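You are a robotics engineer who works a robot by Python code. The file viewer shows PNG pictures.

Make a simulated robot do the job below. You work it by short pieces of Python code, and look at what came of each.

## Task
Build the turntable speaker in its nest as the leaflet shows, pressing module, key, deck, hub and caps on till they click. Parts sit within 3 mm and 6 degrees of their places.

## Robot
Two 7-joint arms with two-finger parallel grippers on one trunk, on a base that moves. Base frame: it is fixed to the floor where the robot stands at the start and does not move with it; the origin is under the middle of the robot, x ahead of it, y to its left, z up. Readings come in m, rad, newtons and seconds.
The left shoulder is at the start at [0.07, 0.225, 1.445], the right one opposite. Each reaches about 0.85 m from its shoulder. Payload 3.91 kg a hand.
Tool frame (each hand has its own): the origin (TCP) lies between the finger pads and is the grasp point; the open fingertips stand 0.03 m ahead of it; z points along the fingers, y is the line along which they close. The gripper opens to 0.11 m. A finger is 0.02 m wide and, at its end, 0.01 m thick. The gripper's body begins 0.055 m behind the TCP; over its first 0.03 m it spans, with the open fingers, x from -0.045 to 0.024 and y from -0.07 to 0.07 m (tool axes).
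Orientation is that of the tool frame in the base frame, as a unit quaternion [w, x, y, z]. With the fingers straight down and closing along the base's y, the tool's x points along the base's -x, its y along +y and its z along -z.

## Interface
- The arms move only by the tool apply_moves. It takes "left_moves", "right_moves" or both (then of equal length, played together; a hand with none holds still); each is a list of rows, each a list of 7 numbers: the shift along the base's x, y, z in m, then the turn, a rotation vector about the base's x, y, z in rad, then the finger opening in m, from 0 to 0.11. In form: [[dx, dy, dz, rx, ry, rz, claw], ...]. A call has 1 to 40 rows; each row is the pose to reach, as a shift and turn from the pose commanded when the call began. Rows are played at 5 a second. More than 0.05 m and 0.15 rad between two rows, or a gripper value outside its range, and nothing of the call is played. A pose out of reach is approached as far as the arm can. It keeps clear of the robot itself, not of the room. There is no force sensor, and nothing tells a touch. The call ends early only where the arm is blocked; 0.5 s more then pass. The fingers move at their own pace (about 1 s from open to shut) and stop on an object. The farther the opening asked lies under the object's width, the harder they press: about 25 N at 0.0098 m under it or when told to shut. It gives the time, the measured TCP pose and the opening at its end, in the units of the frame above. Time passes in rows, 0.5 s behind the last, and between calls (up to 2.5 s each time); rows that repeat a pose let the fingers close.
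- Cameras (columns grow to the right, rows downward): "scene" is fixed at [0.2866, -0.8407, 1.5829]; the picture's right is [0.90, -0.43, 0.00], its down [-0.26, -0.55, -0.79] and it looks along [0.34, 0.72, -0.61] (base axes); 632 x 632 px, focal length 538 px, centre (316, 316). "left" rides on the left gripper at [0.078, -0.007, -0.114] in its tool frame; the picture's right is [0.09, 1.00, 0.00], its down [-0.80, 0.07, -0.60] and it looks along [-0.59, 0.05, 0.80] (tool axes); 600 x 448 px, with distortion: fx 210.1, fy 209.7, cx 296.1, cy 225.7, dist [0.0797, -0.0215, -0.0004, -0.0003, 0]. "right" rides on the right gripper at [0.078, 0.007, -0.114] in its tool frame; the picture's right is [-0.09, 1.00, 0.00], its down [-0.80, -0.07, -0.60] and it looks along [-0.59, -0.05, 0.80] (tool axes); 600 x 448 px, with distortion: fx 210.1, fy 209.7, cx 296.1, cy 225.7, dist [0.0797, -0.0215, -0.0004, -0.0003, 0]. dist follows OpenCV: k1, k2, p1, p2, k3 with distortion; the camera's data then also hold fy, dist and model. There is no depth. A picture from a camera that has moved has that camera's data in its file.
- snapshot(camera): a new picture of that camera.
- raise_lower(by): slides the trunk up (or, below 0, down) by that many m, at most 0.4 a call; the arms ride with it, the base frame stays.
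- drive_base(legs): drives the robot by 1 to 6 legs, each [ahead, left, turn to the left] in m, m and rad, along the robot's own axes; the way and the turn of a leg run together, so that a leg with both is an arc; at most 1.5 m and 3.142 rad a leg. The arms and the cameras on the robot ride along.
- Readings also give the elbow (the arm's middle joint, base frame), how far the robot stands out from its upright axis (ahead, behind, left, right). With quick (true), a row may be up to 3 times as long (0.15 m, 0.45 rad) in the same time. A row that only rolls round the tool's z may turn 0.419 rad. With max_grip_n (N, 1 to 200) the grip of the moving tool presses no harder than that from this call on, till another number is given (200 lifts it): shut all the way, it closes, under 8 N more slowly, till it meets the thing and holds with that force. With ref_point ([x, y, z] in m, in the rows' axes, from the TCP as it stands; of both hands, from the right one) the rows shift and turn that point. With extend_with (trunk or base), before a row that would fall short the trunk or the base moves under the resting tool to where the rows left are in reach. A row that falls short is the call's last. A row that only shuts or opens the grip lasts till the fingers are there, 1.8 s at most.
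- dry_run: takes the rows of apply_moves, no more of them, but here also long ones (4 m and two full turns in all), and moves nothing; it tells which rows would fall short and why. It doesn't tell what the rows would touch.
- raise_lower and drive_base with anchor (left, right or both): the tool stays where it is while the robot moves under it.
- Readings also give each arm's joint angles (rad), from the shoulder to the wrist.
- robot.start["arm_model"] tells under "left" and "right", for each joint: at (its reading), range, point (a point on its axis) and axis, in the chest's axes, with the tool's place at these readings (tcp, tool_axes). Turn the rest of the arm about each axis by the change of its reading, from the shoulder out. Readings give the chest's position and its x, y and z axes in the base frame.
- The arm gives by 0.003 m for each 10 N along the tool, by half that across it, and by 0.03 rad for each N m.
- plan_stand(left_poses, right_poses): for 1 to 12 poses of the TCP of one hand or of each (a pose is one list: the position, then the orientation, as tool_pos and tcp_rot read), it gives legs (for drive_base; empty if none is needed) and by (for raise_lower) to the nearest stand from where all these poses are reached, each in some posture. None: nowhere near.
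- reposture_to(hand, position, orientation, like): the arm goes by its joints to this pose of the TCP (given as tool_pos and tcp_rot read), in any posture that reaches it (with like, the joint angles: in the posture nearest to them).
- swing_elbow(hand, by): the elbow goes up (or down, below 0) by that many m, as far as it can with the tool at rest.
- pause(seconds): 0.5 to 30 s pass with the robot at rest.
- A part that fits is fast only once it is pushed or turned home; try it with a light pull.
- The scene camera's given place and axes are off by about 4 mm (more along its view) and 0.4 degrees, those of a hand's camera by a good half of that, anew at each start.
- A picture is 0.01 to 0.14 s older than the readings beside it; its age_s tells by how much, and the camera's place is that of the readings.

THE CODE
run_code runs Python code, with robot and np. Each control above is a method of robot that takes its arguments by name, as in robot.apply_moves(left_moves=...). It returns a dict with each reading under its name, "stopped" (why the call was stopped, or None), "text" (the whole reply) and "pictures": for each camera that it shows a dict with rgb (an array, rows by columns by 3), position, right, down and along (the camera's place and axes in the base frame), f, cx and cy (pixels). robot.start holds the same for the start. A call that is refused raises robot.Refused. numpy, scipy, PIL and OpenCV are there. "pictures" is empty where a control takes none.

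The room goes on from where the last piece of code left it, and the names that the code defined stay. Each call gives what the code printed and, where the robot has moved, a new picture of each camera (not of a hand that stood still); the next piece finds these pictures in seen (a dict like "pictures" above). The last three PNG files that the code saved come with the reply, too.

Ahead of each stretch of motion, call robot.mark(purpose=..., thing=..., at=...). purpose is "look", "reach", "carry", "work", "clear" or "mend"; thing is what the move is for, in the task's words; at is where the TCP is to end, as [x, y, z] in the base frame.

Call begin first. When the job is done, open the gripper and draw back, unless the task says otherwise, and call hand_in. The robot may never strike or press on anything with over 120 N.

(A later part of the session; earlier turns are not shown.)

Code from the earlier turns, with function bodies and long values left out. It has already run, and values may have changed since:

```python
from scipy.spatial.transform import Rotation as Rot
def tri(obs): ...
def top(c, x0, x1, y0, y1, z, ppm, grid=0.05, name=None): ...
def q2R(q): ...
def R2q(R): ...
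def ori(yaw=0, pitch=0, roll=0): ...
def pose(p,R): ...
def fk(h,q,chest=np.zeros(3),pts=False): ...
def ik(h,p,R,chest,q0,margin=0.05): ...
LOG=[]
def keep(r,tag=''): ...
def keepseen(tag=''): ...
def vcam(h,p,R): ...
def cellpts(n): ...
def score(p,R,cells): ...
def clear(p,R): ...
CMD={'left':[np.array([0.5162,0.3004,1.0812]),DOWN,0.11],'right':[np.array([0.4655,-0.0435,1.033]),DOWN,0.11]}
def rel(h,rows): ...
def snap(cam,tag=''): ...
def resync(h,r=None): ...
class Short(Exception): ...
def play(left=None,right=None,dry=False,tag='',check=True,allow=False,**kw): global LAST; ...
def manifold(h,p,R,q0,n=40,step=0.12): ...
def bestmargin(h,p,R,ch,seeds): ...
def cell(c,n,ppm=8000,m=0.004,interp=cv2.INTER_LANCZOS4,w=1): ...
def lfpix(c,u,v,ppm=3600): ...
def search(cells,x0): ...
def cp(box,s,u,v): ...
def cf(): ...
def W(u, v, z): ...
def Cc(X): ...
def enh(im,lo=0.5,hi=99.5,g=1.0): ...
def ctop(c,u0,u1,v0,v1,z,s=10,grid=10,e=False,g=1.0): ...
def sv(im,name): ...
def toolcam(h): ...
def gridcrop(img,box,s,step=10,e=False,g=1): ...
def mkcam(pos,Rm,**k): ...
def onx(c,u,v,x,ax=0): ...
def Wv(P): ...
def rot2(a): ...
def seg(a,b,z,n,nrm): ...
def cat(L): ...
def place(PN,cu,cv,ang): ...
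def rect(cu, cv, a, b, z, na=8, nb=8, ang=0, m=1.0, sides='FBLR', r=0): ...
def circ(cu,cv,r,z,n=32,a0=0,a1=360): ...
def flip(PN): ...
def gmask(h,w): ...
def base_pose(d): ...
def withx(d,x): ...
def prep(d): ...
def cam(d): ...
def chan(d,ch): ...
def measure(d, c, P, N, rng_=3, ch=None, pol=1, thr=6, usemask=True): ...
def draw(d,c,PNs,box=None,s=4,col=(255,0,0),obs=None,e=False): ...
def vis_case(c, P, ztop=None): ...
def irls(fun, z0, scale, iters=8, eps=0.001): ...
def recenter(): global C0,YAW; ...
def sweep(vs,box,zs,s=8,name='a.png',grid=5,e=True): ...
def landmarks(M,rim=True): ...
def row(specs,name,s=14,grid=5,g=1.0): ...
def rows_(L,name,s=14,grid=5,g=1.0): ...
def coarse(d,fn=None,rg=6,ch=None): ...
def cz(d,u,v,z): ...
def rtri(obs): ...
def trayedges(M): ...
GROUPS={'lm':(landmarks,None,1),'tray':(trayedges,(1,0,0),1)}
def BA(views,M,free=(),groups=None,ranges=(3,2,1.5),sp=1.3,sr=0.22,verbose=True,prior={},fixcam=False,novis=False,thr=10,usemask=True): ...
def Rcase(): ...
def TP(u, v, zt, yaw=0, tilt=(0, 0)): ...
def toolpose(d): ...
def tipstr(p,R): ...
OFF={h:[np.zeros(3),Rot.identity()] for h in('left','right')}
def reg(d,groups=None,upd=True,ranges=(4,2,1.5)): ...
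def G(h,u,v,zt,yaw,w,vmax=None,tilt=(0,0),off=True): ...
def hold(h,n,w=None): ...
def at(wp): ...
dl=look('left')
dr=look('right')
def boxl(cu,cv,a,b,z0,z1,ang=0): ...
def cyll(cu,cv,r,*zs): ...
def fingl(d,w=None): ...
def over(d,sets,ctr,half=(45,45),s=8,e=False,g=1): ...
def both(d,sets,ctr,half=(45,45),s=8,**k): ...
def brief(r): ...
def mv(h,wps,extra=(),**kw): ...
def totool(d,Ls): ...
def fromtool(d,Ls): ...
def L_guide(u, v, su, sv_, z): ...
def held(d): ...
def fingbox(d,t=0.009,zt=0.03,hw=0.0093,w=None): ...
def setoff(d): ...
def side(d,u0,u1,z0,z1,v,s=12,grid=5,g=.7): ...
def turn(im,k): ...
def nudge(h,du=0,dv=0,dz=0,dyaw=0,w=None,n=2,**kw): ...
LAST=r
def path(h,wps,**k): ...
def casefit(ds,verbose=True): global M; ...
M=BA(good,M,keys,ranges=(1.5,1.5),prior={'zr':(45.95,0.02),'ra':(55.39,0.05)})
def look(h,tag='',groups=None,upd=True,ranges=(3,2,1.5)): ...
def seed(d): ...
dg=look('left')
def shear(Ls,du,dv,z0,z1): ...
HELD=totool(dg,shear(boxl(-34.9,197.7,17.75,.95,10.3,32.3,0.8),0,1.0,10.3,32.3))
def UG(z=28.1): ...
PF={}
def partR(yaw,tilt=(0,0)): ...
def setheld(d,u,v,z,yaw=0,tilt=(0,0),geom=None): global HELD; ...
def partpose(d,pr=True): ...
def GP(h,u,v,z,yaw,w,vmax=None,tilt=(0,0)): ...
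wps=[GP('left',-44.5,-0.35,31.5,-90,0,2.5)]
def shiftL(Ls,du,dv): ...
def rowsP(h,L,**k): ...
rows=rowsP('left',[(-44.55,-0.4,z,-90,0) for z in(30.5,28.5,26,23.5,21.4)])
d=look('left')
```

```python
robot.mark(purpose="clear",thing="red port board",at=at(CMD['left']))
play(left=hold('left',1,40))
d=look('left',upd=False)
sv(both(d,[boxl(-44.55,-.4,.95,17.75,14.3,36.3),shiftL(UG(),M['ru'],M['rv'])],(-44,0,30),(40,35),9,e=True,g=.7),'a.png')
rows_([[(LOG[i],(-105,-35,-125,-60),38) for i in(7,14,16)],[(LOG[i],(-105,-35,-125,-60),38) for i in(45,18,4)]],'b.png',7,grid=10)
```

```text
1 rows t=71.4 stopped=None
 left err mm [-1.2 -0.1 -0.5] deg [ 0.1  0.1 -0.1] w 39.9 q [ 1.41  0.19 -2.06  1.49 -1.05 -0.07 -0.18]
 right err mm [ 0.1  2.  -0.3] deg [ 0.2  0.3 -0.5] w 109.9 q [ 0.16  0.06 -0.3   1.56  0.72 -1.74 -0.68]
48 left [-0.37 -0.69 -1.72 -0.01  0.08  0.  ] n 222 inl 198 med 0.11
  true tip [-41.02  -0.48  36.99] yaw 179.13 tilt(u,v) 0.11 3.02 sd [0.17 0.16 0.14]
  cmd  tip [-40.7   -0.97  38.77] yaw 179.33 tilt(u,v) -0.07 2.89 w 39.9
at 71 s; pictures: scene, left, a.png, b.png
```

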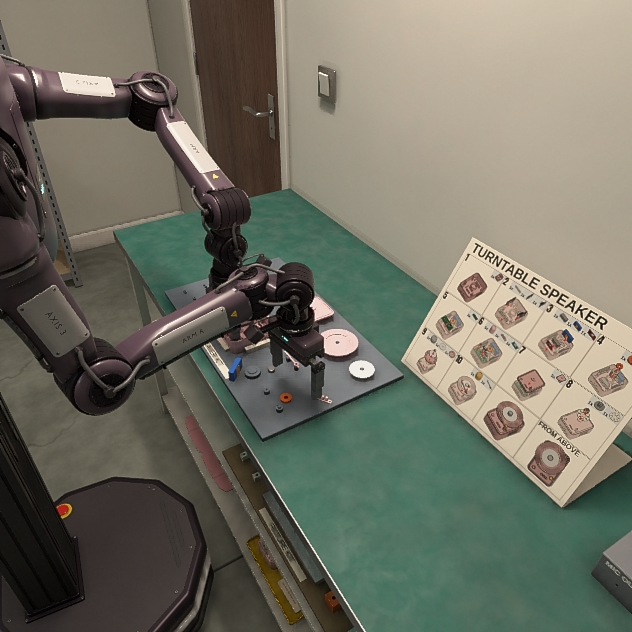

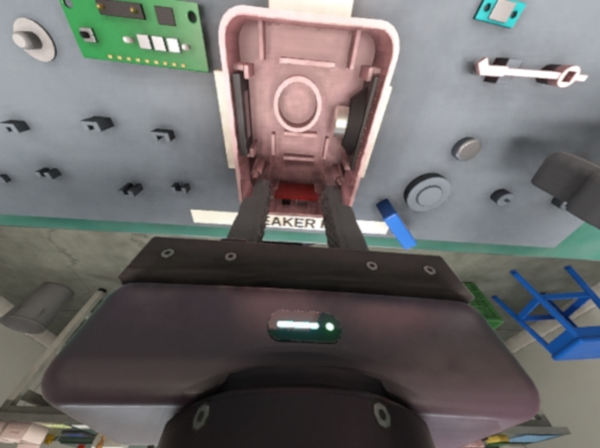

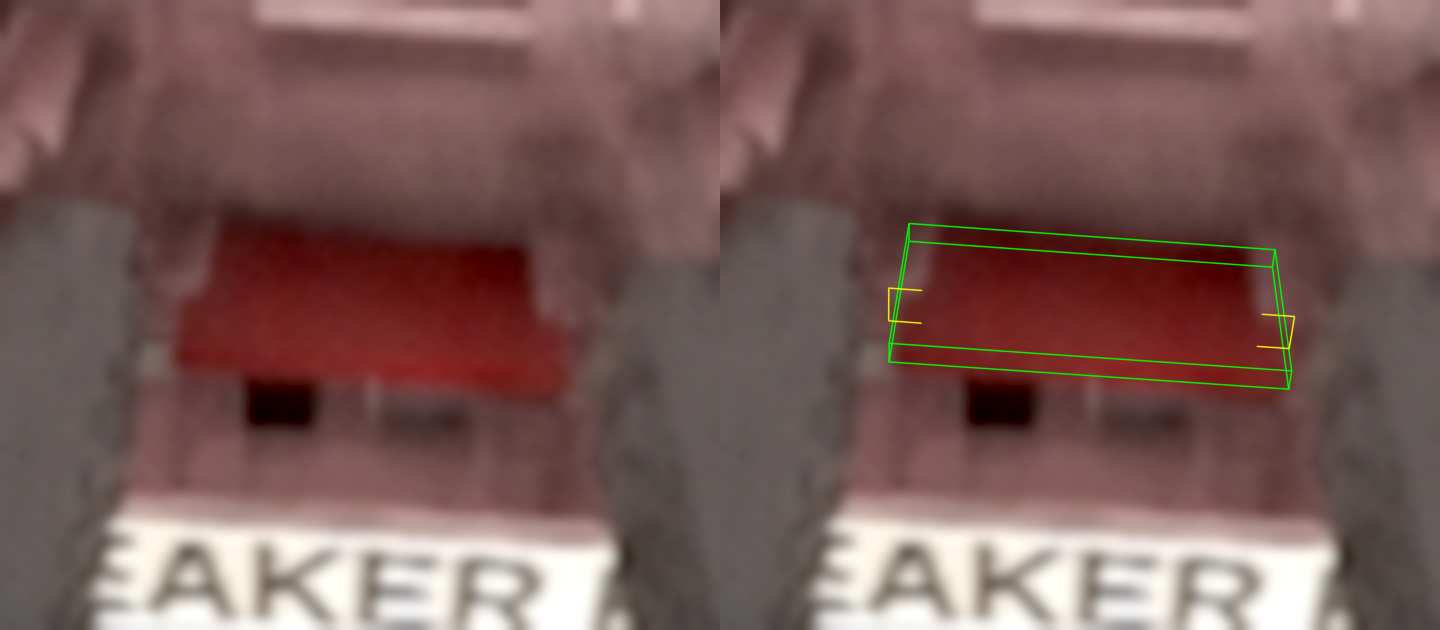

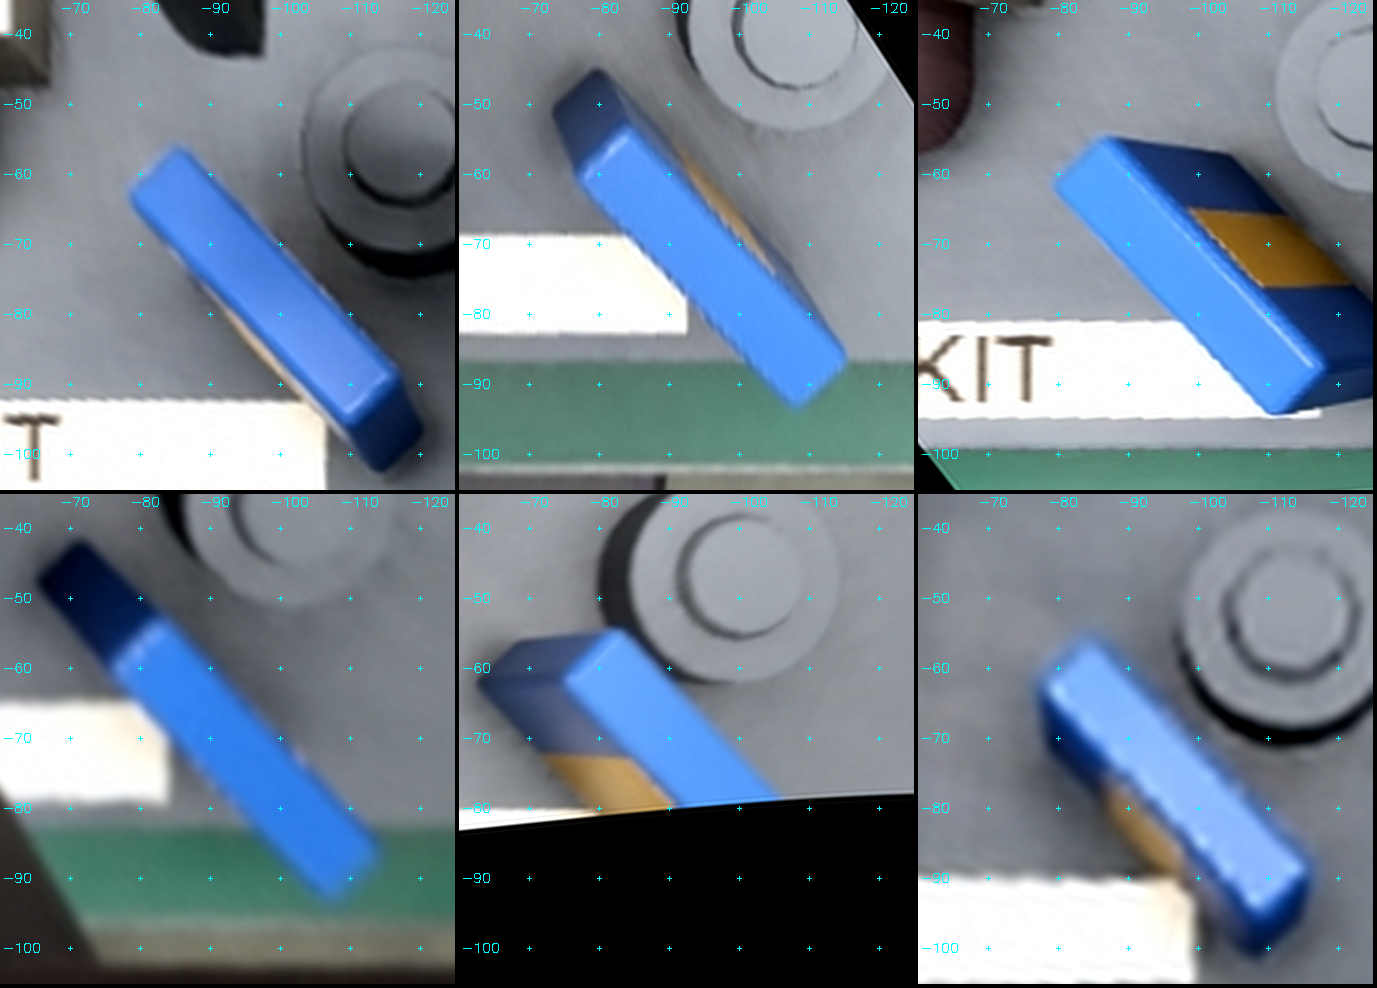

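```python
M.update(bu=-74.7,bv=-96.3,ba=22.8,bb=5.3,bz=35.5,bang=44.)
GROUPS['batt']=(lambda M:[rect(M['bu'],M['bv'],M['ba'],M['bb'],M['bz'],14,5,M['bang'],m=1.8)],(-.6,.3,.9),1)
M=BA([LOG[i] for i in(4,5,7,14,16,18,45,46,0)],M,'bu bv ba bb bz bang'.split(),['batt'],ranges=(2,1.5),fixcam=True)
setoff(LOG[35])
def fwd(yaw): return np.array([np.cos(np.radians(yaw)),np.sin(np.radians(yaw))])
by=M['bang']-90; bt=np.array([M['bu'],M['bv']])-5.5*fwd(by)
ky=M['kang']-180
OFF['left'][0]=Rcase().apply([-1.2,-0.3,-1.0])/1000
wl=[G('left',-41,-0.5,62,-180,40,14),G('left',-25,40,68,-178,36,35),G('left',72,236,58,ky-2,24,40),G('left',M['ku'],M['kv'],46,ky,24,20),G('left',M['ku'],M['kv'],30,ky,24,10)]
wr=[G('right',0,-208,62,5,100,14),G('right',*(bt+[8,-18]),60,by+5,60,30),G('right',*bt,53,by,58,12),G('right',*bt,42,by,58,8)]
ll=path('left',wl,blend=0.4);rr=path('right',wr,blend=0.4);rr=hold('right',3)+rr
print(len(ll),len(rr))
robot.mark(purpose="reach",thing="battery and weight block",at=at(wr[-1]))
play(left=ll,right=rr)
dl=look('left');dr=look('right')
BAT=boxl(M['bu'],M['bv'],M['ba'],M['bb'],10.3,M['bz'],M['bang']);BLK=boxl(M['ku'],M['kv'],M['ka'],M['kb'],10.3,M['kz'],M['kang'])
sv(np.vstack([both(dr,[BAT,fingl(dr)],(M['bu'],M['bv'],30),(50,35),7),both(dl,[BLK,fingl(dl)],(M['ku'],M['kv'],20),(50,35),7)]),'a.png')
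```

```text
4 right  n 38 inl 25 med 0.34
5 left  n 38 inl 36 med 0.13
7 right  n 38 inl 16 med 0.46
14 right  n 38 inl 29 med 0.19
16 right  n 26 inl 10 med 0.62
18 left  n 17 inl 10 med 0.26
45 left  n 38 inl 31 med 0.19
46 left  n 38 inl 33 med 0.18
0 scene  n 37 inl 33 med 0.12
bu=-74.56(0.06) bv=-96.75(0.06) ba=23.47(0.07) bb=5.35(0.04) bz=35.42(0.09) bang=43.71(0.20)
right off [ 1.14  3.09 -2.78] [ 0.    0.47 -0.41]
13 15
right hand would fall short: row 5, 6, 7, 8, 9, 10, 11, 12, 13, 14, 15 (row 5: the arm would meet the robot's body; short by 0.013 m and 0.087 rad; another posture of the arm reaches the last pose; with extend_with the robot looks for a place from which the rows are in reach)
Traceback (most recent call last):
  File "code76", line 15, in <module>
    play(left=ll,right=rr)
    ~~~~^^^^^^^^^^^^^^^^^^
  File "code13", line 18, in play
    if 'every row is in reach' not in r['text']: print(r['text']); raise Short('dry run')
                                                                   ^^^^^^^^^^^^^^^^^^^^^^
Short: dry run
at 71 s; pictures: scene
```

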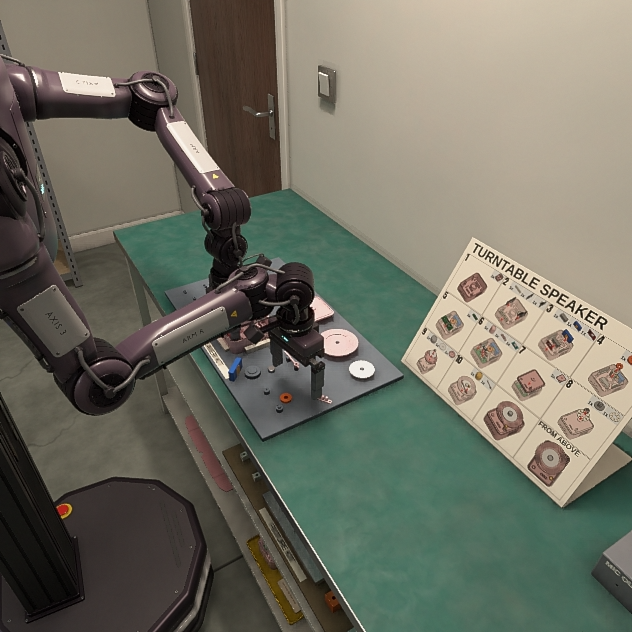

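```python
CH=np.array(LAST['chest position']);print(CH,LAST['right_elbow'],LAST['right_joint angles'])
for name,w_ in [('up',[G('right',0,-208,62,5,100,14)]),('u only',[G('right',-70,-212,55,10,100)]),('yaw',[G('right',5,-215,52,-46,100)]),('u+yaw',[G('right',-70,-212,55,-46,100)]),('v',[G('right',5,-170,55,10,100)]),('all',wr)]:
    print(name,end=': ');play(right=path('right',w_),dry=True)
for q,el in manifold('right',*TP(*bt,40,by),LAST['right_joint angles'])[::3]: print('  ',np.round(q,2),np.round(el,3))
```

```text
[0.1056 0.0487 1.3367] [0.2374, -0.185, 1.0452] [0.162, 0.058, -0.305, 1.555, 0.716, -1.735, -0.682]
up: 3 rows; right hand would fall short: row 2, 3 (row 2: the arm would meet the robot's body; short by 0.009 m and 0.035 rad; another posture of the arm reaches the last pose; with extend_with the robot looks for a place from which the rows are in reach)
u only: 4 rows; right hand would fall short: row 2, 3, 4 (row 2: the arm would meet the robot's body; short by 0.016 m and 0.0 rad; another posture of the arm reaches the last pose; with extend_with the robot looks for a place from which the rows are in reach)
yaw: 9 rows; right hand would fall short: row 2, 3, 4, 5, 6, 7, 8, 9 (row 2: the arm would meet the robot's body; short by 0.001 m and 0.122 rad; another posture of the arm reaches the last pose; with extend_with the robot looks for a place from which the rows are in reach)
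u+yaw: 9 rows; right hand would fall short: row 2, 3, 4, 5, 6, 7, 8, 9 (row 2: the arm would meet the robot's body; short by 0.009 m and 0.122 rad; another posture of the arm reaches the last pose; with extend_with the robot looks for a place from which the rows are in reach)
v: 3 rows; right hand would fall short: row 2, 3 (row 2: the arm would meet the robot's body; short by 0.018 m and 0.0 rad; another posture of the arm reaches the last pose; with extend_with the robot looks for a place from which the rows are in reach)
all: 12 rows; right hand would fall short: row 2, 3, 4, 5, 6, 7, 8, 9, 10, 11, 12 (row 2: the arm would meet the robot's body; short by 0.012 m and 0.07 rad; another posture of the arm reaches the last pose; with extend_with the robot looks for a place from which the rows are in reach)
   [-0.   -0.28  0.    1.6  -1.46 -1.86  2.16] [ 0.192 -0.094  1.049]
   [-0.04 -0.19 -0.11  1.66 -1.19 -1.78  2.  ] [ 0.181 -0.119  1.042]
   [-0.07 -0.12 -0.19  1.71 -0.92 -1.74  1.81] [ 0.172 -0.138  1.039]
   [-0.09 -0.06 -0.28  1.75 -0.64 -1.71  1.61] [ 0.165 -0.154  1.037]
   [-0.1  -0.01 -0.36  1.77 -0.35 -1.7   1.42] [ 0.162 -0.168  1.036]
   [-0.09  0.03 -0.44  1.78 -0.07 -1.69  1.22] [ 0.163 -0.179  1.036]
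   [-0.07  0.07 -0.53  1.78  0.22 -1.69  1.02] [ 0.17  -0.188  1.036]
   [-0.03  0.1  -0.62  1.76  0.5  -1.7   0.83] [ 0.18  -0.195  1.037]
   [ 0.03  0.12 -0.7   1.73  0.79 -1.72  0.63] [ 0.195 -0.2    1.038]
   [ 0.09  0.13 -0.79  1.69  1.06 -1.76  0.44] [ 0.214 -0.204  1.04 ]
   [ 0.21  0.16 -0.93  1.61  1.42 -1.84  0.21] [ 0.247 -0.21   1.048]
at 71 s; pictures: scene
```

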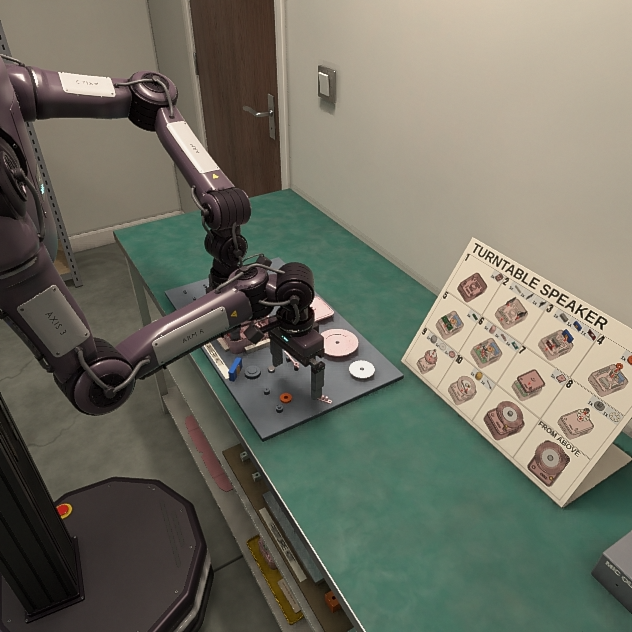

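```python
for name,rw in[('z',[0,0,.01,0,0,0]),('-z',[0,0,-.01,0,0,0]),('x',[.01,0,0,0,0,0]),('-x',[-.01,0,0,0,0,0]),('y',[0,.01,0,0,0,0]),('-y',[0,-.01,0,0,0,0]),('pitch',[0,0,0,0,-.05,0]),('roll+',[0,0,0,.05,0,0]),('roll-',[0,0,0,-.05,0,0]),('yaw',[0,0,0,0,0,-.1]),('none',[0]*6)]:
    r=robot.dry_run(right_moves=[[a*k for a in rw]+[.11] for k in(1,2,3,4)]);print(name,r['text'][:150])
```

```text
z right hand would fall short: row 1, 2, 3, 4 (row 1: the arm would meet the robot's body; short by 0.01 m and 0.0 rad; another posture of the arm reach
-z every row is in reach
x every row is in reach
-x right hand would fall short: row 3, 4 (row 3: the arm would meet the robot's body; short by 0.009 m and 0.0 rad; another posture of the arm reaches th
y every row is in reach
-y every row is in reach
pitch every row is in reach
roll+ every row is in reach
roll- right hand would fall short: row 2, 3, 4 (row 2: the arm would meet the robot's body; short by 0.0 m and 0.105 rad; another posture of the arm reaches
yaw right hand would fall short: row 1, 2, 3, 4 (row 1: the arm would meet the robot's body; short by 0.0 m and 0.087 rad; another posture of the arm reac
none every row is in reach
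at 71 s; pictures: scene
```

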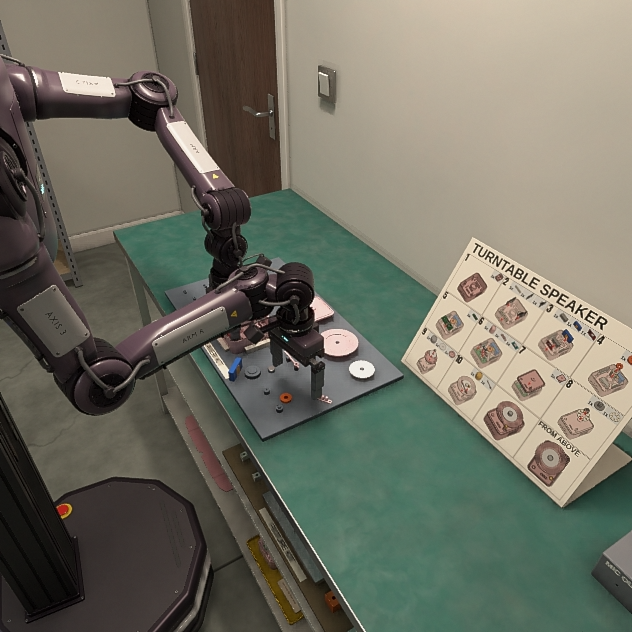

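```python
by=M['bang']+90; bt=np.array([M['bu'],M['bv']])+5.5*fwd(by)
wr=[G('right',2,-213,48,24,105),G('right',*(bt+[12,-25]),58,by-12,62,30),G('right',*bt,53,by,60,12),G('right',*bt,42,by,60,8)]
rr=path('right',wr,blend=0.4,w=0.145)
print(len(ll),len(rr),bt,by)
play(left=ll,right=rr,dry=True);play(left=ll,dry=True)
```

```text
13 19 [-78.36414416 -92.77530157] 133.7139704391459
19 rows; every row is in reach
13 rows; every row is in reach
at 71 s; pictures: scene
```

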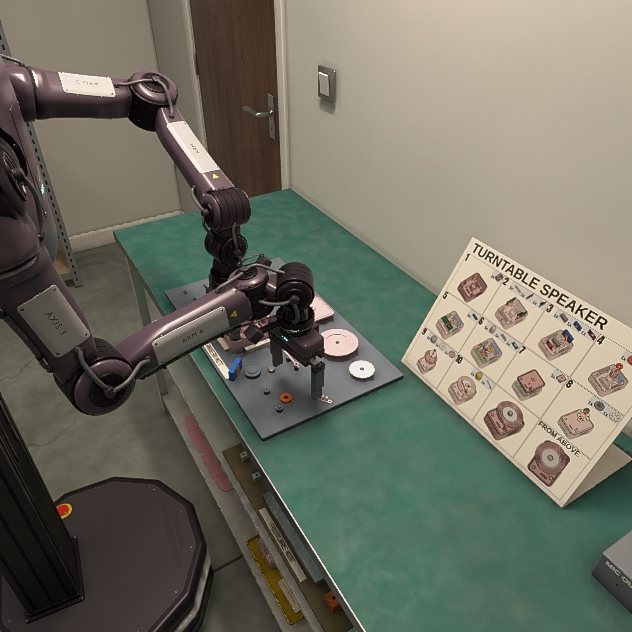

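```python
robot.mark(purpose="reach",thing="battery and weight block",at=at(wr[-1]))
play(left=ll,right=rr)
dl=look('left');dr=look('right')
BAT=boxl(M['bu'],M['bv'],M['ba'],M['bb'],10.3,M['bz'],M['bang']);BLK=boxl(M['ku'],M['kv'],M['ka'],M['kb'],10.3,M['kz'],M['kang'])
sv(np.vstack([both(dr,[BAT,fingl(dr)],(M['bu'],M['bv'],30),(50,35),7),both(dl,[BLK,fingl(dl)],(M['ku'],M['kv'],20),(50,35),7)]),'a.png')
```

```text
19 rows t=76.8 stopped=None
 left err mm [-1.6 -1.   0.3] deg [ 0.   0.2 -0. ] w 23.8 q [ 1.47  0.7  -2.17  1.33 -0.91  0.07 -0.42]
 right err mm [ 0.2  0.7 -0.3] deg [-0.4  0.  -0.1] w 60.3 q [-0.11  0.04 -0.43  1.83 -0.13 -1.7  -1.89]
49 left [-0.39 -2.68 -0.85  0.16  0.24  0.09] n 218 inl 203 med 0.10
  true tip [ 81.13 254.6   28.28] yaw -159.32 tilt(u,v) 0.22 0.38 sd [0.36 0.12 0.19]
  cmd  tip [ 83.7  256.72  31.  ] yaw -159.08 tilt(u,v) -0.10 0.01 w 23.8
50 right [ 1.9  -0.18 -1.93  0.06 -0.15 -0.06] n 291 inl 238 med 0.18
  true tip [-78.6  -94.49  42.66] yaw 134.07 tilt(u,v) -0.39 -0.71 sd [0.3  0.14 0.15]
  cmd  tip [-79.5  -95.86  44.78] yaw 134.12 tilt(u,v) -0.05 -0.47 w 60.3
at 77 s; pictures: scene, right, left, a.png
```

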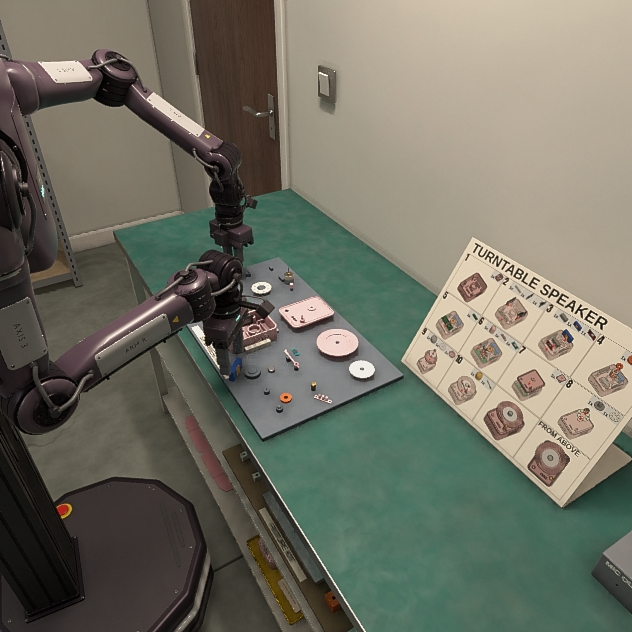

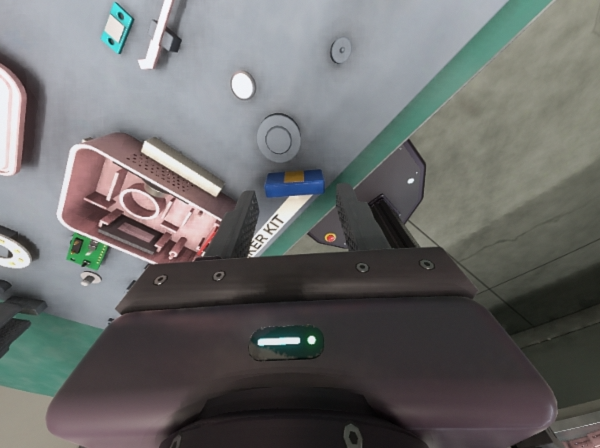

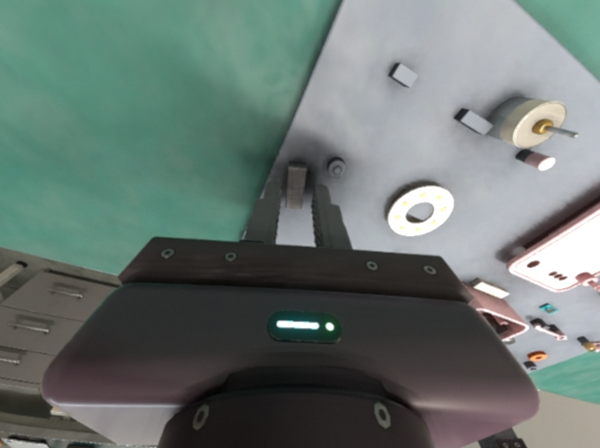

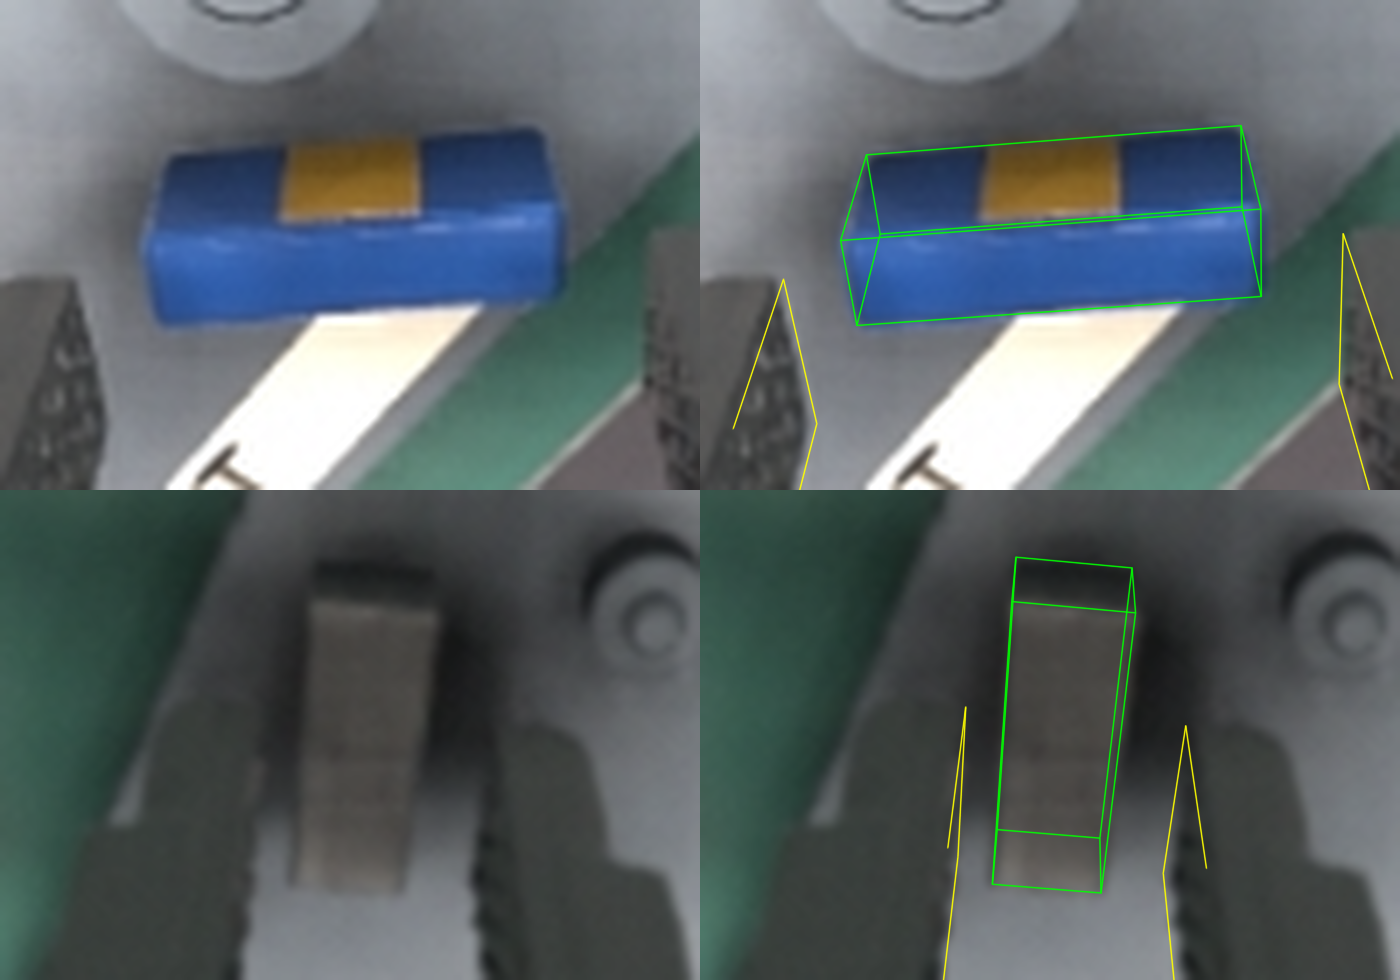

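```python
wl=G('left',M['ku'],M['kv'],20.0,ky,20,5);wr=G('right',*bt,31.0,by,54,6)
ll=path('left',[wl],blend=.3);rr=path('right',[wr],blend=.3)
n=max(len(ll),len(rr));ll+=[ll[-1]]*(n-len(ll));rr+=[rr[-1]]*(n-len(rr))
ll.append([ll[-1][0],ll[-1][1],0]);rr.append([rr[-1][0],rr[-1][1],0])
robot.mark(purpose="reach",thing="battery and weight block",at=at(wr))
play(left=ll,right=rr,max_grip_n=20)
GB=GROUPS.pop('batt');GK=GROUPS.pop('block')
dgl=look('left');dgr=look('right')
sv(np.vstack([both(dgr,[BAT,fingl(dgr)],(M['bu'],M['bv'],30),(50,35),7),both(dgl,[BLK,fingl(dgl)],(M['ku'],M['kv'],20),(50,35),7,e=True)]),'a.png')
```

```text
4 rows t=78.8 stopped=None
 left err mm [-1.1 -2.2 -0.4] deg [ 0.  -0.  -0.1] w 13.2 q [ 1.45  0.7  -2.17  1.32 -0.89  0.06 -0.44]
 right err mm [0.5 1.7 0.8] deg [ 0.1  0.1 -0.2] w 47.2 q [-0.11  0.02 -0.41  1.79 -0.13 -1.68 -1.89]
51 left [-0.7  -1.91 -1.61  0.08  0.22 -0.  ] n 218 inl 203 med 0.11
  true tip [ 82.55 256.91  20.21] yaw -159.32 tilt(u,v) -0.10 -0.27 sd [0.34 0.11 0.18]
  cmd  tip [ 85.07 258.54  22.72] yaw -159.04 tilt(u,v) -0.31 -0.36 w 13.2
52 right [ 2.07  0.72 -1.88  0.16 -0.13  0.09] n 219 inl 197 med 0.15
  true tip [-78.78 -91.7   31.63] yaw 133.62 tilt(u,v) 0.40 0.32 sd [0.35 0.15 0.18]
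  cmd  tip [-79.26 -94.15  33.12] yaw 133.76 tilt(u,v) 0.34 0.24 w 47.2
at 79 s; pictures: scene, right, left, a.png
```

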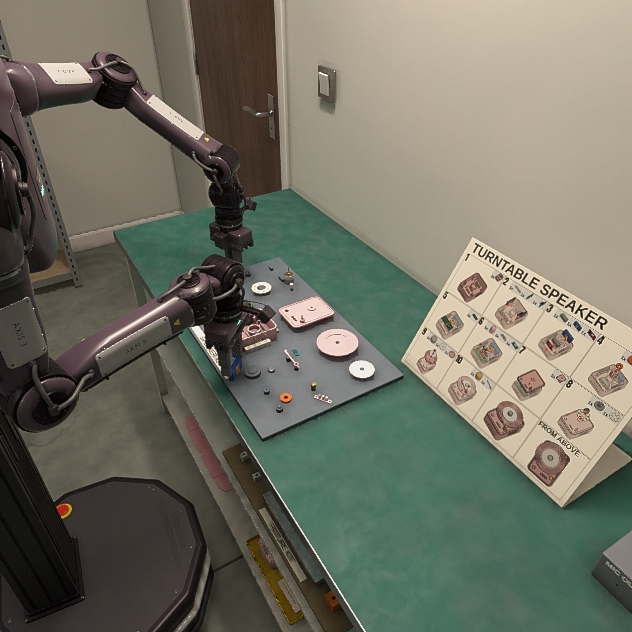

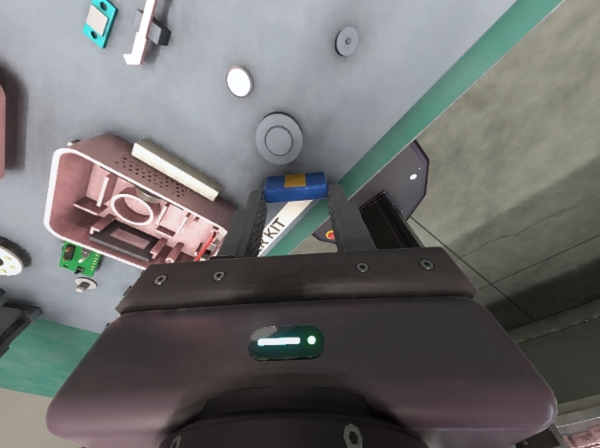

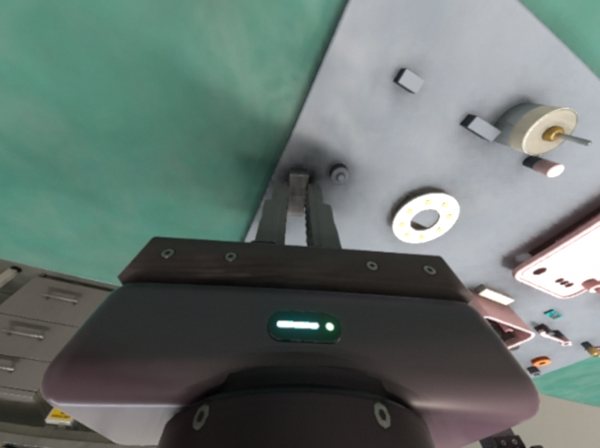

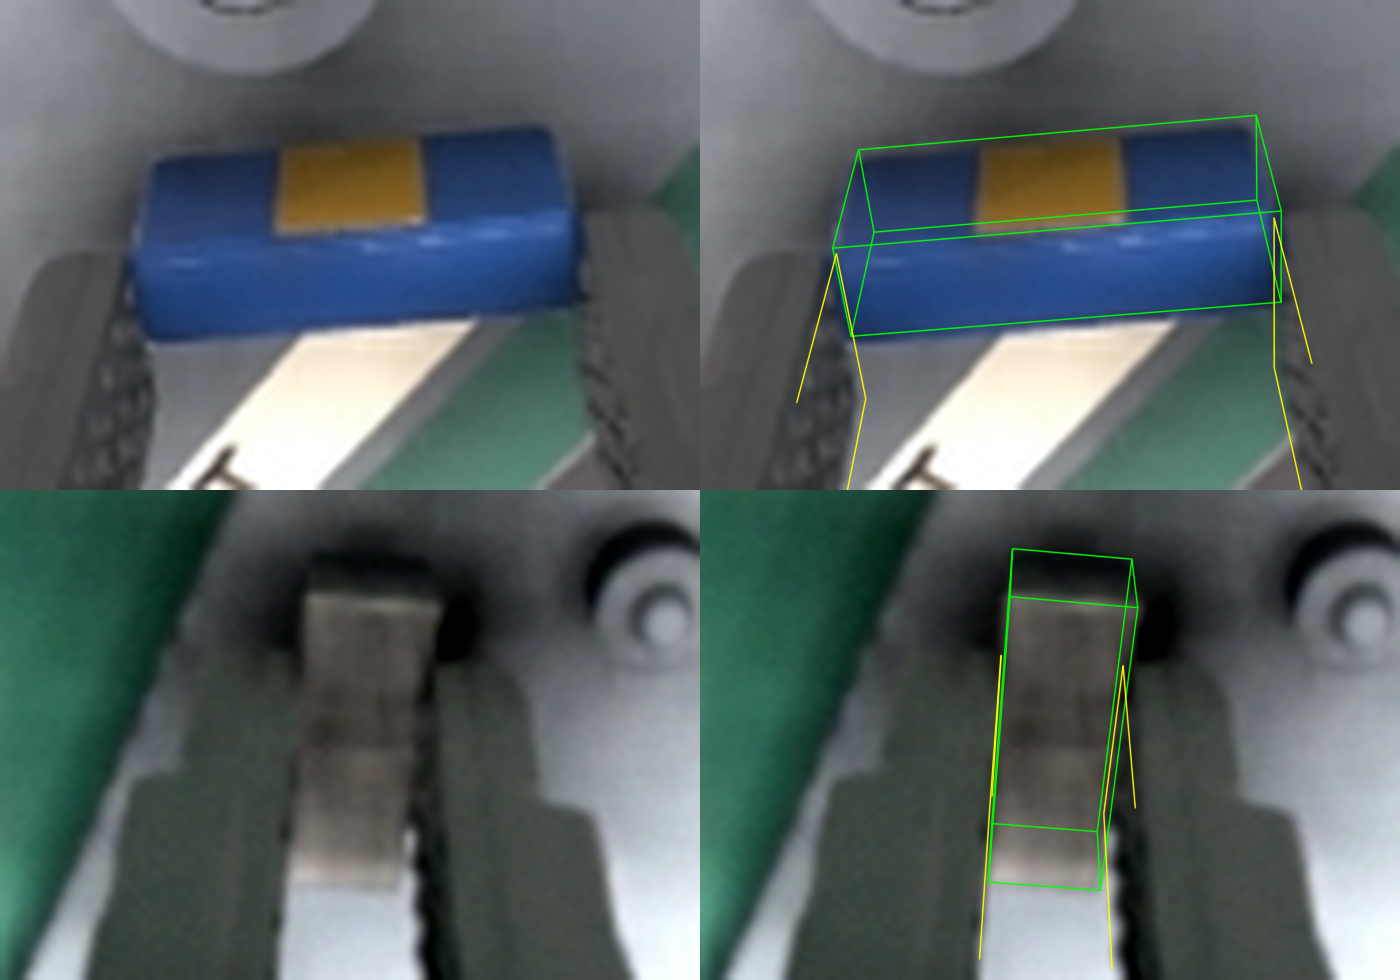

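```python
mb=BA([dgr],M,['bu','bv','bang'],[GB],ranges=(2,1.5),fixcam=True,usemask=False)
rows_([[(LOG[45],(30,58,-32,32),26.1),(LOG[14],(30,58,-32,32),26.1)],[(LOG[45],(-23,4,-32,32),19.6),(LOG[14],(-23,4,-32,32),19.6)]],'a.png',11.5)
M.update(mu=16.7,mv=2.7,mR=15.,mr=12.4,mz=26.1)
GM=(lambda M:[circ(M['mu'],M['mv'],M['mR'],M['mz'],40),flip(circ(M['mu'],M['mv'],M['mr'],M['mz'],40))],None,1,'novis')
M=BA([LOG[i] for i in(7,8,14,15,16,17,25)],M,'mu mv mR mr mz'.split(),[GM],ranges=(1.5,1.5),fixcam=True)
_=BA([LOG[i] for i in(45,46,48)],M,'mu mv'.split(),[GM],ranges=(1.5,1.5),fixcam=True)
```

```text
52 right  n 34 inl 25 med 0.23
bu=-74.27(0.17) bv=-96.98(0.17) bang=43.75(0.56)
7 right  n 80 inl 76 med 0.10
8 left  n 75 inl 70 med 0.13
14 right  n 80 inl 80 med 0.10
15 left  n 63 inl 62 med 0.14
16 right  n 80 inl 78 med 0.07
17 left  n 38 inl 38 med 0.10
25 left  n 80 inl 77 med 0.19
mu=16.77(0.04) mv=3.68(0.04) mR=14.99(0.04) mr=12.47(0.04) mz=26.18(0.04)
45 left  n 80 inl 77 med 0.09
46 left  n 80 inl 78 med 0.07
48 left  n 80 inl 77 med 0.07
mu=16.18(0.03) mv=3.24(0.04)
at 79 s; pictures: a.png
```

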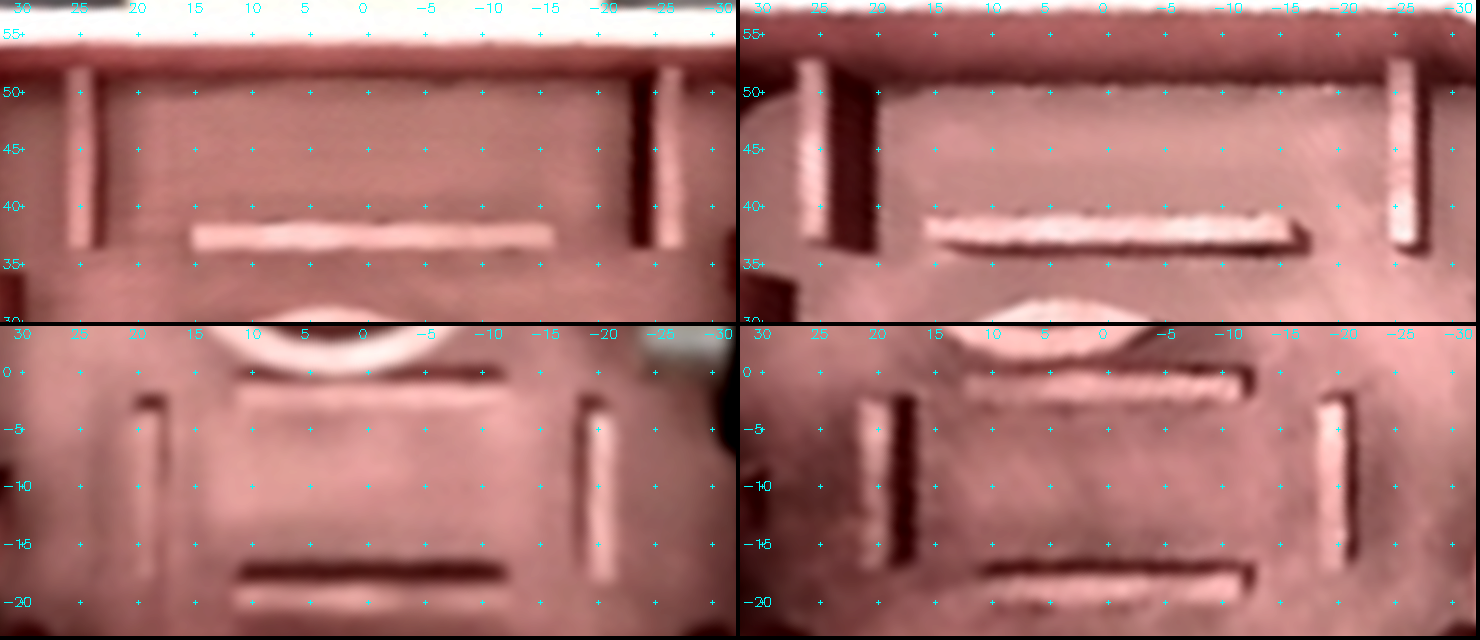

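```python
M.update(ru=-0.58,rv=-0.44)
setheld(dgr,-75.0,-96.3,10.3,43.5,geom=boxl(-75.0,-96.3,23.7,5.45,10.3,35.4,43.5));HB=HELD
setheld(dgl,82.55,256.7,10.3,20.7,geom=boxl(82.55,256.7,17.6,6.8,10.3,23.5,20.7));HK=HELD
wps=[GP('right',-75,-96.3,24,43.5,0,12),GP('right',-62,-85,54,50,0,22),GP('right',34,-8,56,87,0,30),GP('right',43.5,-0.4,50,90,0,12),GP('right',43.5,-0.4,29.5,90,0,10)]
robot.mark(purpose="carry",thing="battery",at=at(wps[-1]))
mv('right',wps,blend=0.45)
HELD=HB;d=look('right');casefit([d]);partpose(d)
PB=boxl(45.3,-0.5,6.8,24.5,26.1,26.1)
sv(both(d,[held(d),PB],(45,0,38),(50,35),7,e=True,g=.8),'a.png')
```

```text
right hand would fall short: row 9, 10, 11, 12, 13 (row 9: the arm would meet the robot's body; short by 0.02 m and 0.105 rad; another posture of the arm reaches the last pose; with extend_with the robot looks for a place from which the rows are in reach)
Traceback (most recent call last):
  File "code83", line 7, in <module>
    mv('right',wps,blend=0.45)
    ~~^^^^^^^^^^^^^^^^^^^^^^^^
  File "code41", line 15, in mv
    return play(**{h:rows},**kw)
  File "code13", line 18, in play
    if 'every row is in reach' not in r['text']: print(r['text']); raise Short('dry run')
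                                                                   ^^^^^^^^^^^^^^^^^^^^^^
Short: dry run
at 79 s; pictures: scene
```

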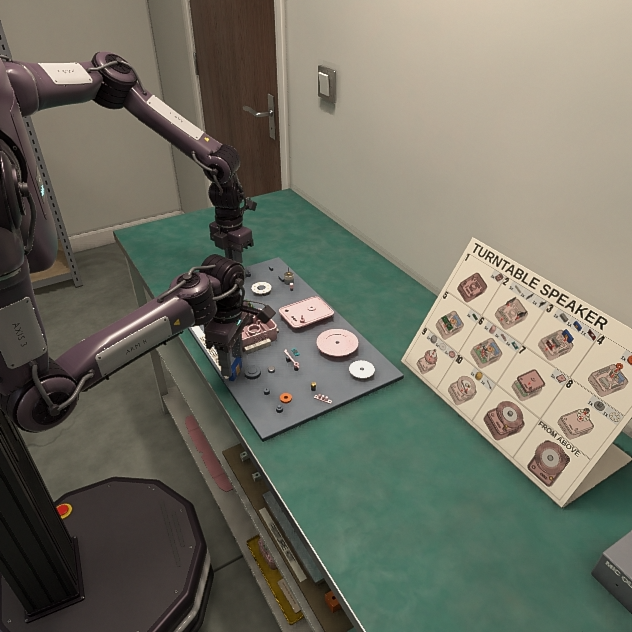

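```python
CH0=CH.copy()
for dy in(0,0.04,0.06):
    CH=CH0+[0,dy,0];print('dy',dy)
    for q,el in manifold('right',*TP(40,0,45,180),[0.3,-0.1,-0.6,1.4,0,-1.7,-2.4])[::4]: print('  ',np.round(q,2),np.round(el,3))
CH=CH0
print('up');
for q,el in manifold('right',*TP(40,0,45,180),[1.4,0.1,-1.9,1.3,-1.1,0,-0.3])[::4]: print('  ',np.round(q,2),np.round(el,3))
print('up at pick');
for q,el in manifold('right',*TP(-78,-92,70,134),[1.4,0.4,-1.9,1.6,-1.1,0,0.3])[::4]: print('  ',np.round(q,2),np.round(el,3))
print(robot.plan_stand(right_poses=[pose(*TP(40,0,45,180))])['text'])
```

```text
dy 0
   [ 0.36 -0.23 -0.58  1.18  0.38 -1.61 -3.  ] [ 0.289 -0.099  1.072]
   [ 0.35 -0.21 -0.53  1.21  0.07 -1.61 -2.74] [ 0.288 -0.105  1.069]
   [ 0.37 -0.21 -0.45  1.18 -0.39 -1.61 -2.37] [ 0.295 -0.108  1.072]
   [ 0.42 -0.21 -0.4   1.12 -0.74 -1.59 -2.06] [ 0.309 -0.108  1.079]
   [ 0.51 -0.2  -0.39  1.01 -1.07 -1.54 -1.74] [ 0.331 -0.11   1.091]
   [ 0.63 -0.16 -0.5   0.89 -1.31 -1.39 -1.43] [ 0.361 -0.119  1.111]
   [ 0.77 -0.11 -0.76  0.83 -1.41 -1.13 -1.2 ] [ 0.389 -0.132  1.135]
   [ 0.91 -0.06 -1.06  0.83 -1.41 -0.83 -1.03] [ 0.413 -0.143  1.161]
   [ 1.05 -0.03 -1.37  0.86 -1.36 -0.53 -0.89] [ 0.433 -0.148  1.191]
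   [ 1.19 -0.04 -1.67  0.91 -1.27 -0.24 -0.73] [ 0.449 -0.146  1.225]
   [ 1.34 -0.08 -1.97  0.98 -1.13  0.01 -0.56] [ 0.459 -0.136  1.261]
   [ 1.48 -0.15 -2.25  1.06 -0.94  0.23 -0.36] [ 0.463 -0.118  1.298]
dy 0.04
   [ 0.61 -0.1  -0.46  0.96 -1.47 -1.39 -1.35] [ 0.357 -0.1    1.104]
   [ 0.49 -0.16 -0.3   1.06 -1.26 -1.57 -1.64] [ 0.327 -0.084  1.086]
   [ 0.39 -0.17 -0.29  1.17 -0.95 -1.62 -1.96] [ 0.303 -0.081  1.073]
   [ 0.33 -0.16 -0.34  1.25 -0.6  -1.64 -2.27] [ 0.286 -0.082  1.065]
   [ 0.3  -0.15 -0.41  1.3  -0.23 -1.64 -2.57] [ 0.277 -0.084  1.061]
   [ 0.3  -0.15 -0.51  1.3   0.23 -1.64 -2.94] [ 0.276 -0.082  1.061]
dy 0.06
   [ 0.53 -0.11 -0.31  1.02 -1.47 -1.51 -1.45] [ 0.34  -0.078  1.091]
   [ 0.43 -0.16 -0.22  1.13 -1.21 -1.62 -1.76] [ 0.313 -0.067  1.077]
   [ 0.35 -0.16 -0.25  1.24 -0.88 -1.64 -2.08] [ 0.291 -0.066  1.066]
   [ 0.3  -0.14 -0.32  1.31 -0.52 -1.65 -2.38] [ 0.277 -0.069  1.06 ]
   [ 0.27 -0.13 -0.41  1.35 -0.06 -1.65 -2.75] [ 0.269 -0.071  1.056]
   [ 0.28 -0.13 -0.48  1.34  0.26 -1.65 -3.  ] [ 0.271 -0.07   1.057]
up
   [ 1.63 -0.28 -2.57  1.14 -0.62  0.42 -0.07] [ 0.457 -0.086  1.338]
   [ 1.54 -0.19 -2.37  1.09 -0.83  0.31 -0.26] [ 0.463 -0.108  1.314]
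   [ 1.4  -0.11 -2.1   1.01 -1.05  0.12 -0.47] [ 0.462 -0.129  1.278]
   [ 1.22 -0.04 -1.74  0.93 -1.24 -0.19 -0.7 ] [ 0.451 -0.145  1.232]
   [ 1.08 -0.03 -1.43  0.87 -1.35 -0.47 -0.86] [ 0.436 -0.148  1.198]
   [ 0.93 -0.05 -1.12  0.83 -1.41 -0.76 -1.  ] [ 0.417 -0.145  1.167]
   [ 0.8  -0.09 -0.82  0.83 -1.42 -1.06 -1.16] [ 0.394 -0.135  1.14 ]
   [ 0.66 -0.15 -0.55  0.87 -1.35 -1.34 -1.37] [ 0.367 -0.122  1.116]
   [ 0.53 -0.2  -0.4   0.98 -1.13 -1.52 -1.67] [ 0.337 -0.112  1.095]
   [ 0.44 -0.21 -0.39  1.1  -0.81 -1.59 -1.99] [ 0.313 -0.108  1.081]
   [ 0.38 -0.21 -0.44  1.17 -0.46 -1.61 -2.3 ] [ 0.297 -0.108  1.073]
   [ 0.35 -0.21 -0.5   1.21 -0.1  -1.61 -2.6 ] [ 0.289 -0.107  1.069]
   [ 0.35 -0.22 -0.56  1.2   0.27 -1.61 -2.91] [ 0.288 -0.102  1.07 ]
up at pick
   [ 1.85  0.02 -2.57  1.83 -0.56  0.06  0.82] [ 0.464 -0.174  1.405]
   [ 1.71  0.19 -2.37  1.81 -0.8  -0.02  0.68] [ 0.467 -0.222  1.365]
   [ 1.51  0.35 -2.1   1.77 -1.04 -0.16  0.53] [ 0.458 -0.263  1.31 ]
   [ 1.22  0.45 -1.74  1.72 -1.3  -0.35  0.38] [ 0.433 -0.29   1.239]
   [ 1.01  0.46 -1.47  1.69 -1.47 -0.51  0.31] [ 0.408 -0.293  1.191]
legs: []
by: -0.1
at 79 s; pictures: scene
```

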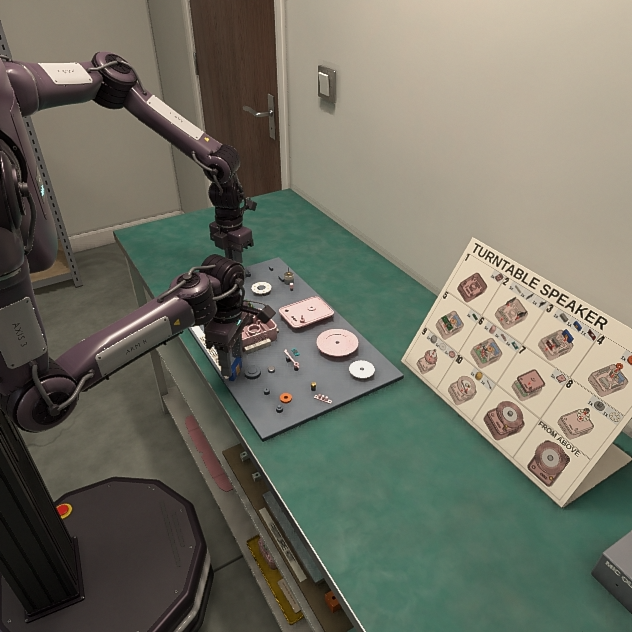

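```python
qa,e=ik('right',*TP(-60,-85,80,140),CH,LAST['right_joint angles']);print(qa,e)
def jpath(h,qa,qb,n=11):
    for s in np.linspace(0,1,n):
        p,Rt,Ps,Ax=fk(h,qa+s*(qb-qa),CH,True);print('  ',np.round(Cc(p+Rt@[0,0,.03])),'tilt %.0f'%np.degrees(np.arccos(-Rt[2,2])),'elbow',np.round(Ps[3],2))
qb,e=ik('right',*TP(38,-3,80,180),CH,[1.25,-0.04,-1.78,0.95,-1.22,-0.15,-0.7]);print(qb,e);jpath('right',qa,qb)
for u,v in[(30,-80),(50,-60),(70,-80),(20,-30)]:
    m=manifold('right',*TP(u,v,76,160),[0.3,-0.1,-0.6,1.4,-0.2,-1.7,-2.1]);print(u,v,'j5 min',round(min(q[4] for q,_ in m),2),'elbow z',round(m[0][1][2],2),round(m[-1][1][2],2),'j2',[round(q[1],2) for q,_ in m[::6]])
```

```text
[-0.02667637 -0.03185527 -0.40820378  1.81022311 -0.17205021 -1.80474332
 -1.96786267] 3.0026735836811995e-05
[ 1.2971957   0.00226743 -1.73326274  1.05075412 -1.29639106 -0.15542869
 -0.62089572] 1.881193571341314e-05
code85:5: RuntimeWarning: invalid value encountered in arccos
  p,Rt,Ps,Ax=fk(h,qa+s*(qb-qa),CH,True);print('  ',np.round(Cc(p+Rt@[0,0,.03])),'tilt %.0f'%np.degrees(np.arccos(-Rt[2,2])),'elbow',np.round(Ps[3],2))
   [-60. -85.  80.] tilt nan elbow [ 0.18 -0.16  1.04]
   [ -5. -25. 102.] tilt 12 elbow [ 0.22 -0.16  1.04]
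   [ 31.  39. 125.] tilt 22 elbow [ 0.26 -0.16  1.05]
   [ 46.  99. 143.] tilt 30 elbow [ 0.29 -0.16  1.06]
   [ 44. 148. 149.] tilt 35 elbow [ 0.33 -0.16  1.08]
   [ 33. 179. 142.] tilt 36 elbow [ 0.36 -0.16  1.1 ]
   [ 20. 187. 124.] tilt 33 elbow [ 0.39 -0.16  1.13]
   [ 11. 170. 101.] tilt 27 elbow [ 0.41 -0.16  1.15]
   [ 11. 129.  80.] tilt 19 elbow [ 0.43 -0.16  1.19]
   [21. 69. 71.] tilt 10 elbow [ 0.45 -0.16  1.22]
   [38. -3. 80.] tilt nan elbow [ 0.46 -0.16  1.25]
30 -80 j5 min -1.47 elbow z 1.08 1.06 j2 [np.float64(-0.31), np.float64(-0.23), np.float64(-0.15), np.float64(-0.09), np.float64(-0.07)]
50 -60 j5 min -1.47 elbow z 1.1 1.07 j2 [np.float64(-0.25), np.float64(-0.22), np.float64(-0.18), np.float64(-0.14), np.float64(-0.14)]
70 -80 j5 min -1.45 elbow z 1.11 1.08 j2 [np.float64(-0.17), np.float64(-0.19), np.float64(-0.17), np.float64(-0.14)]
20 -30 j5 min -1.47 elbow z 1.09 1.07 j2 [np.float64(-0.33), np.float64(-0.25), np.float64(-0.19), np.float64(-0.13), np.float64(-0.13)]
at 79 s; pictures: none, as the robot has not moved
```

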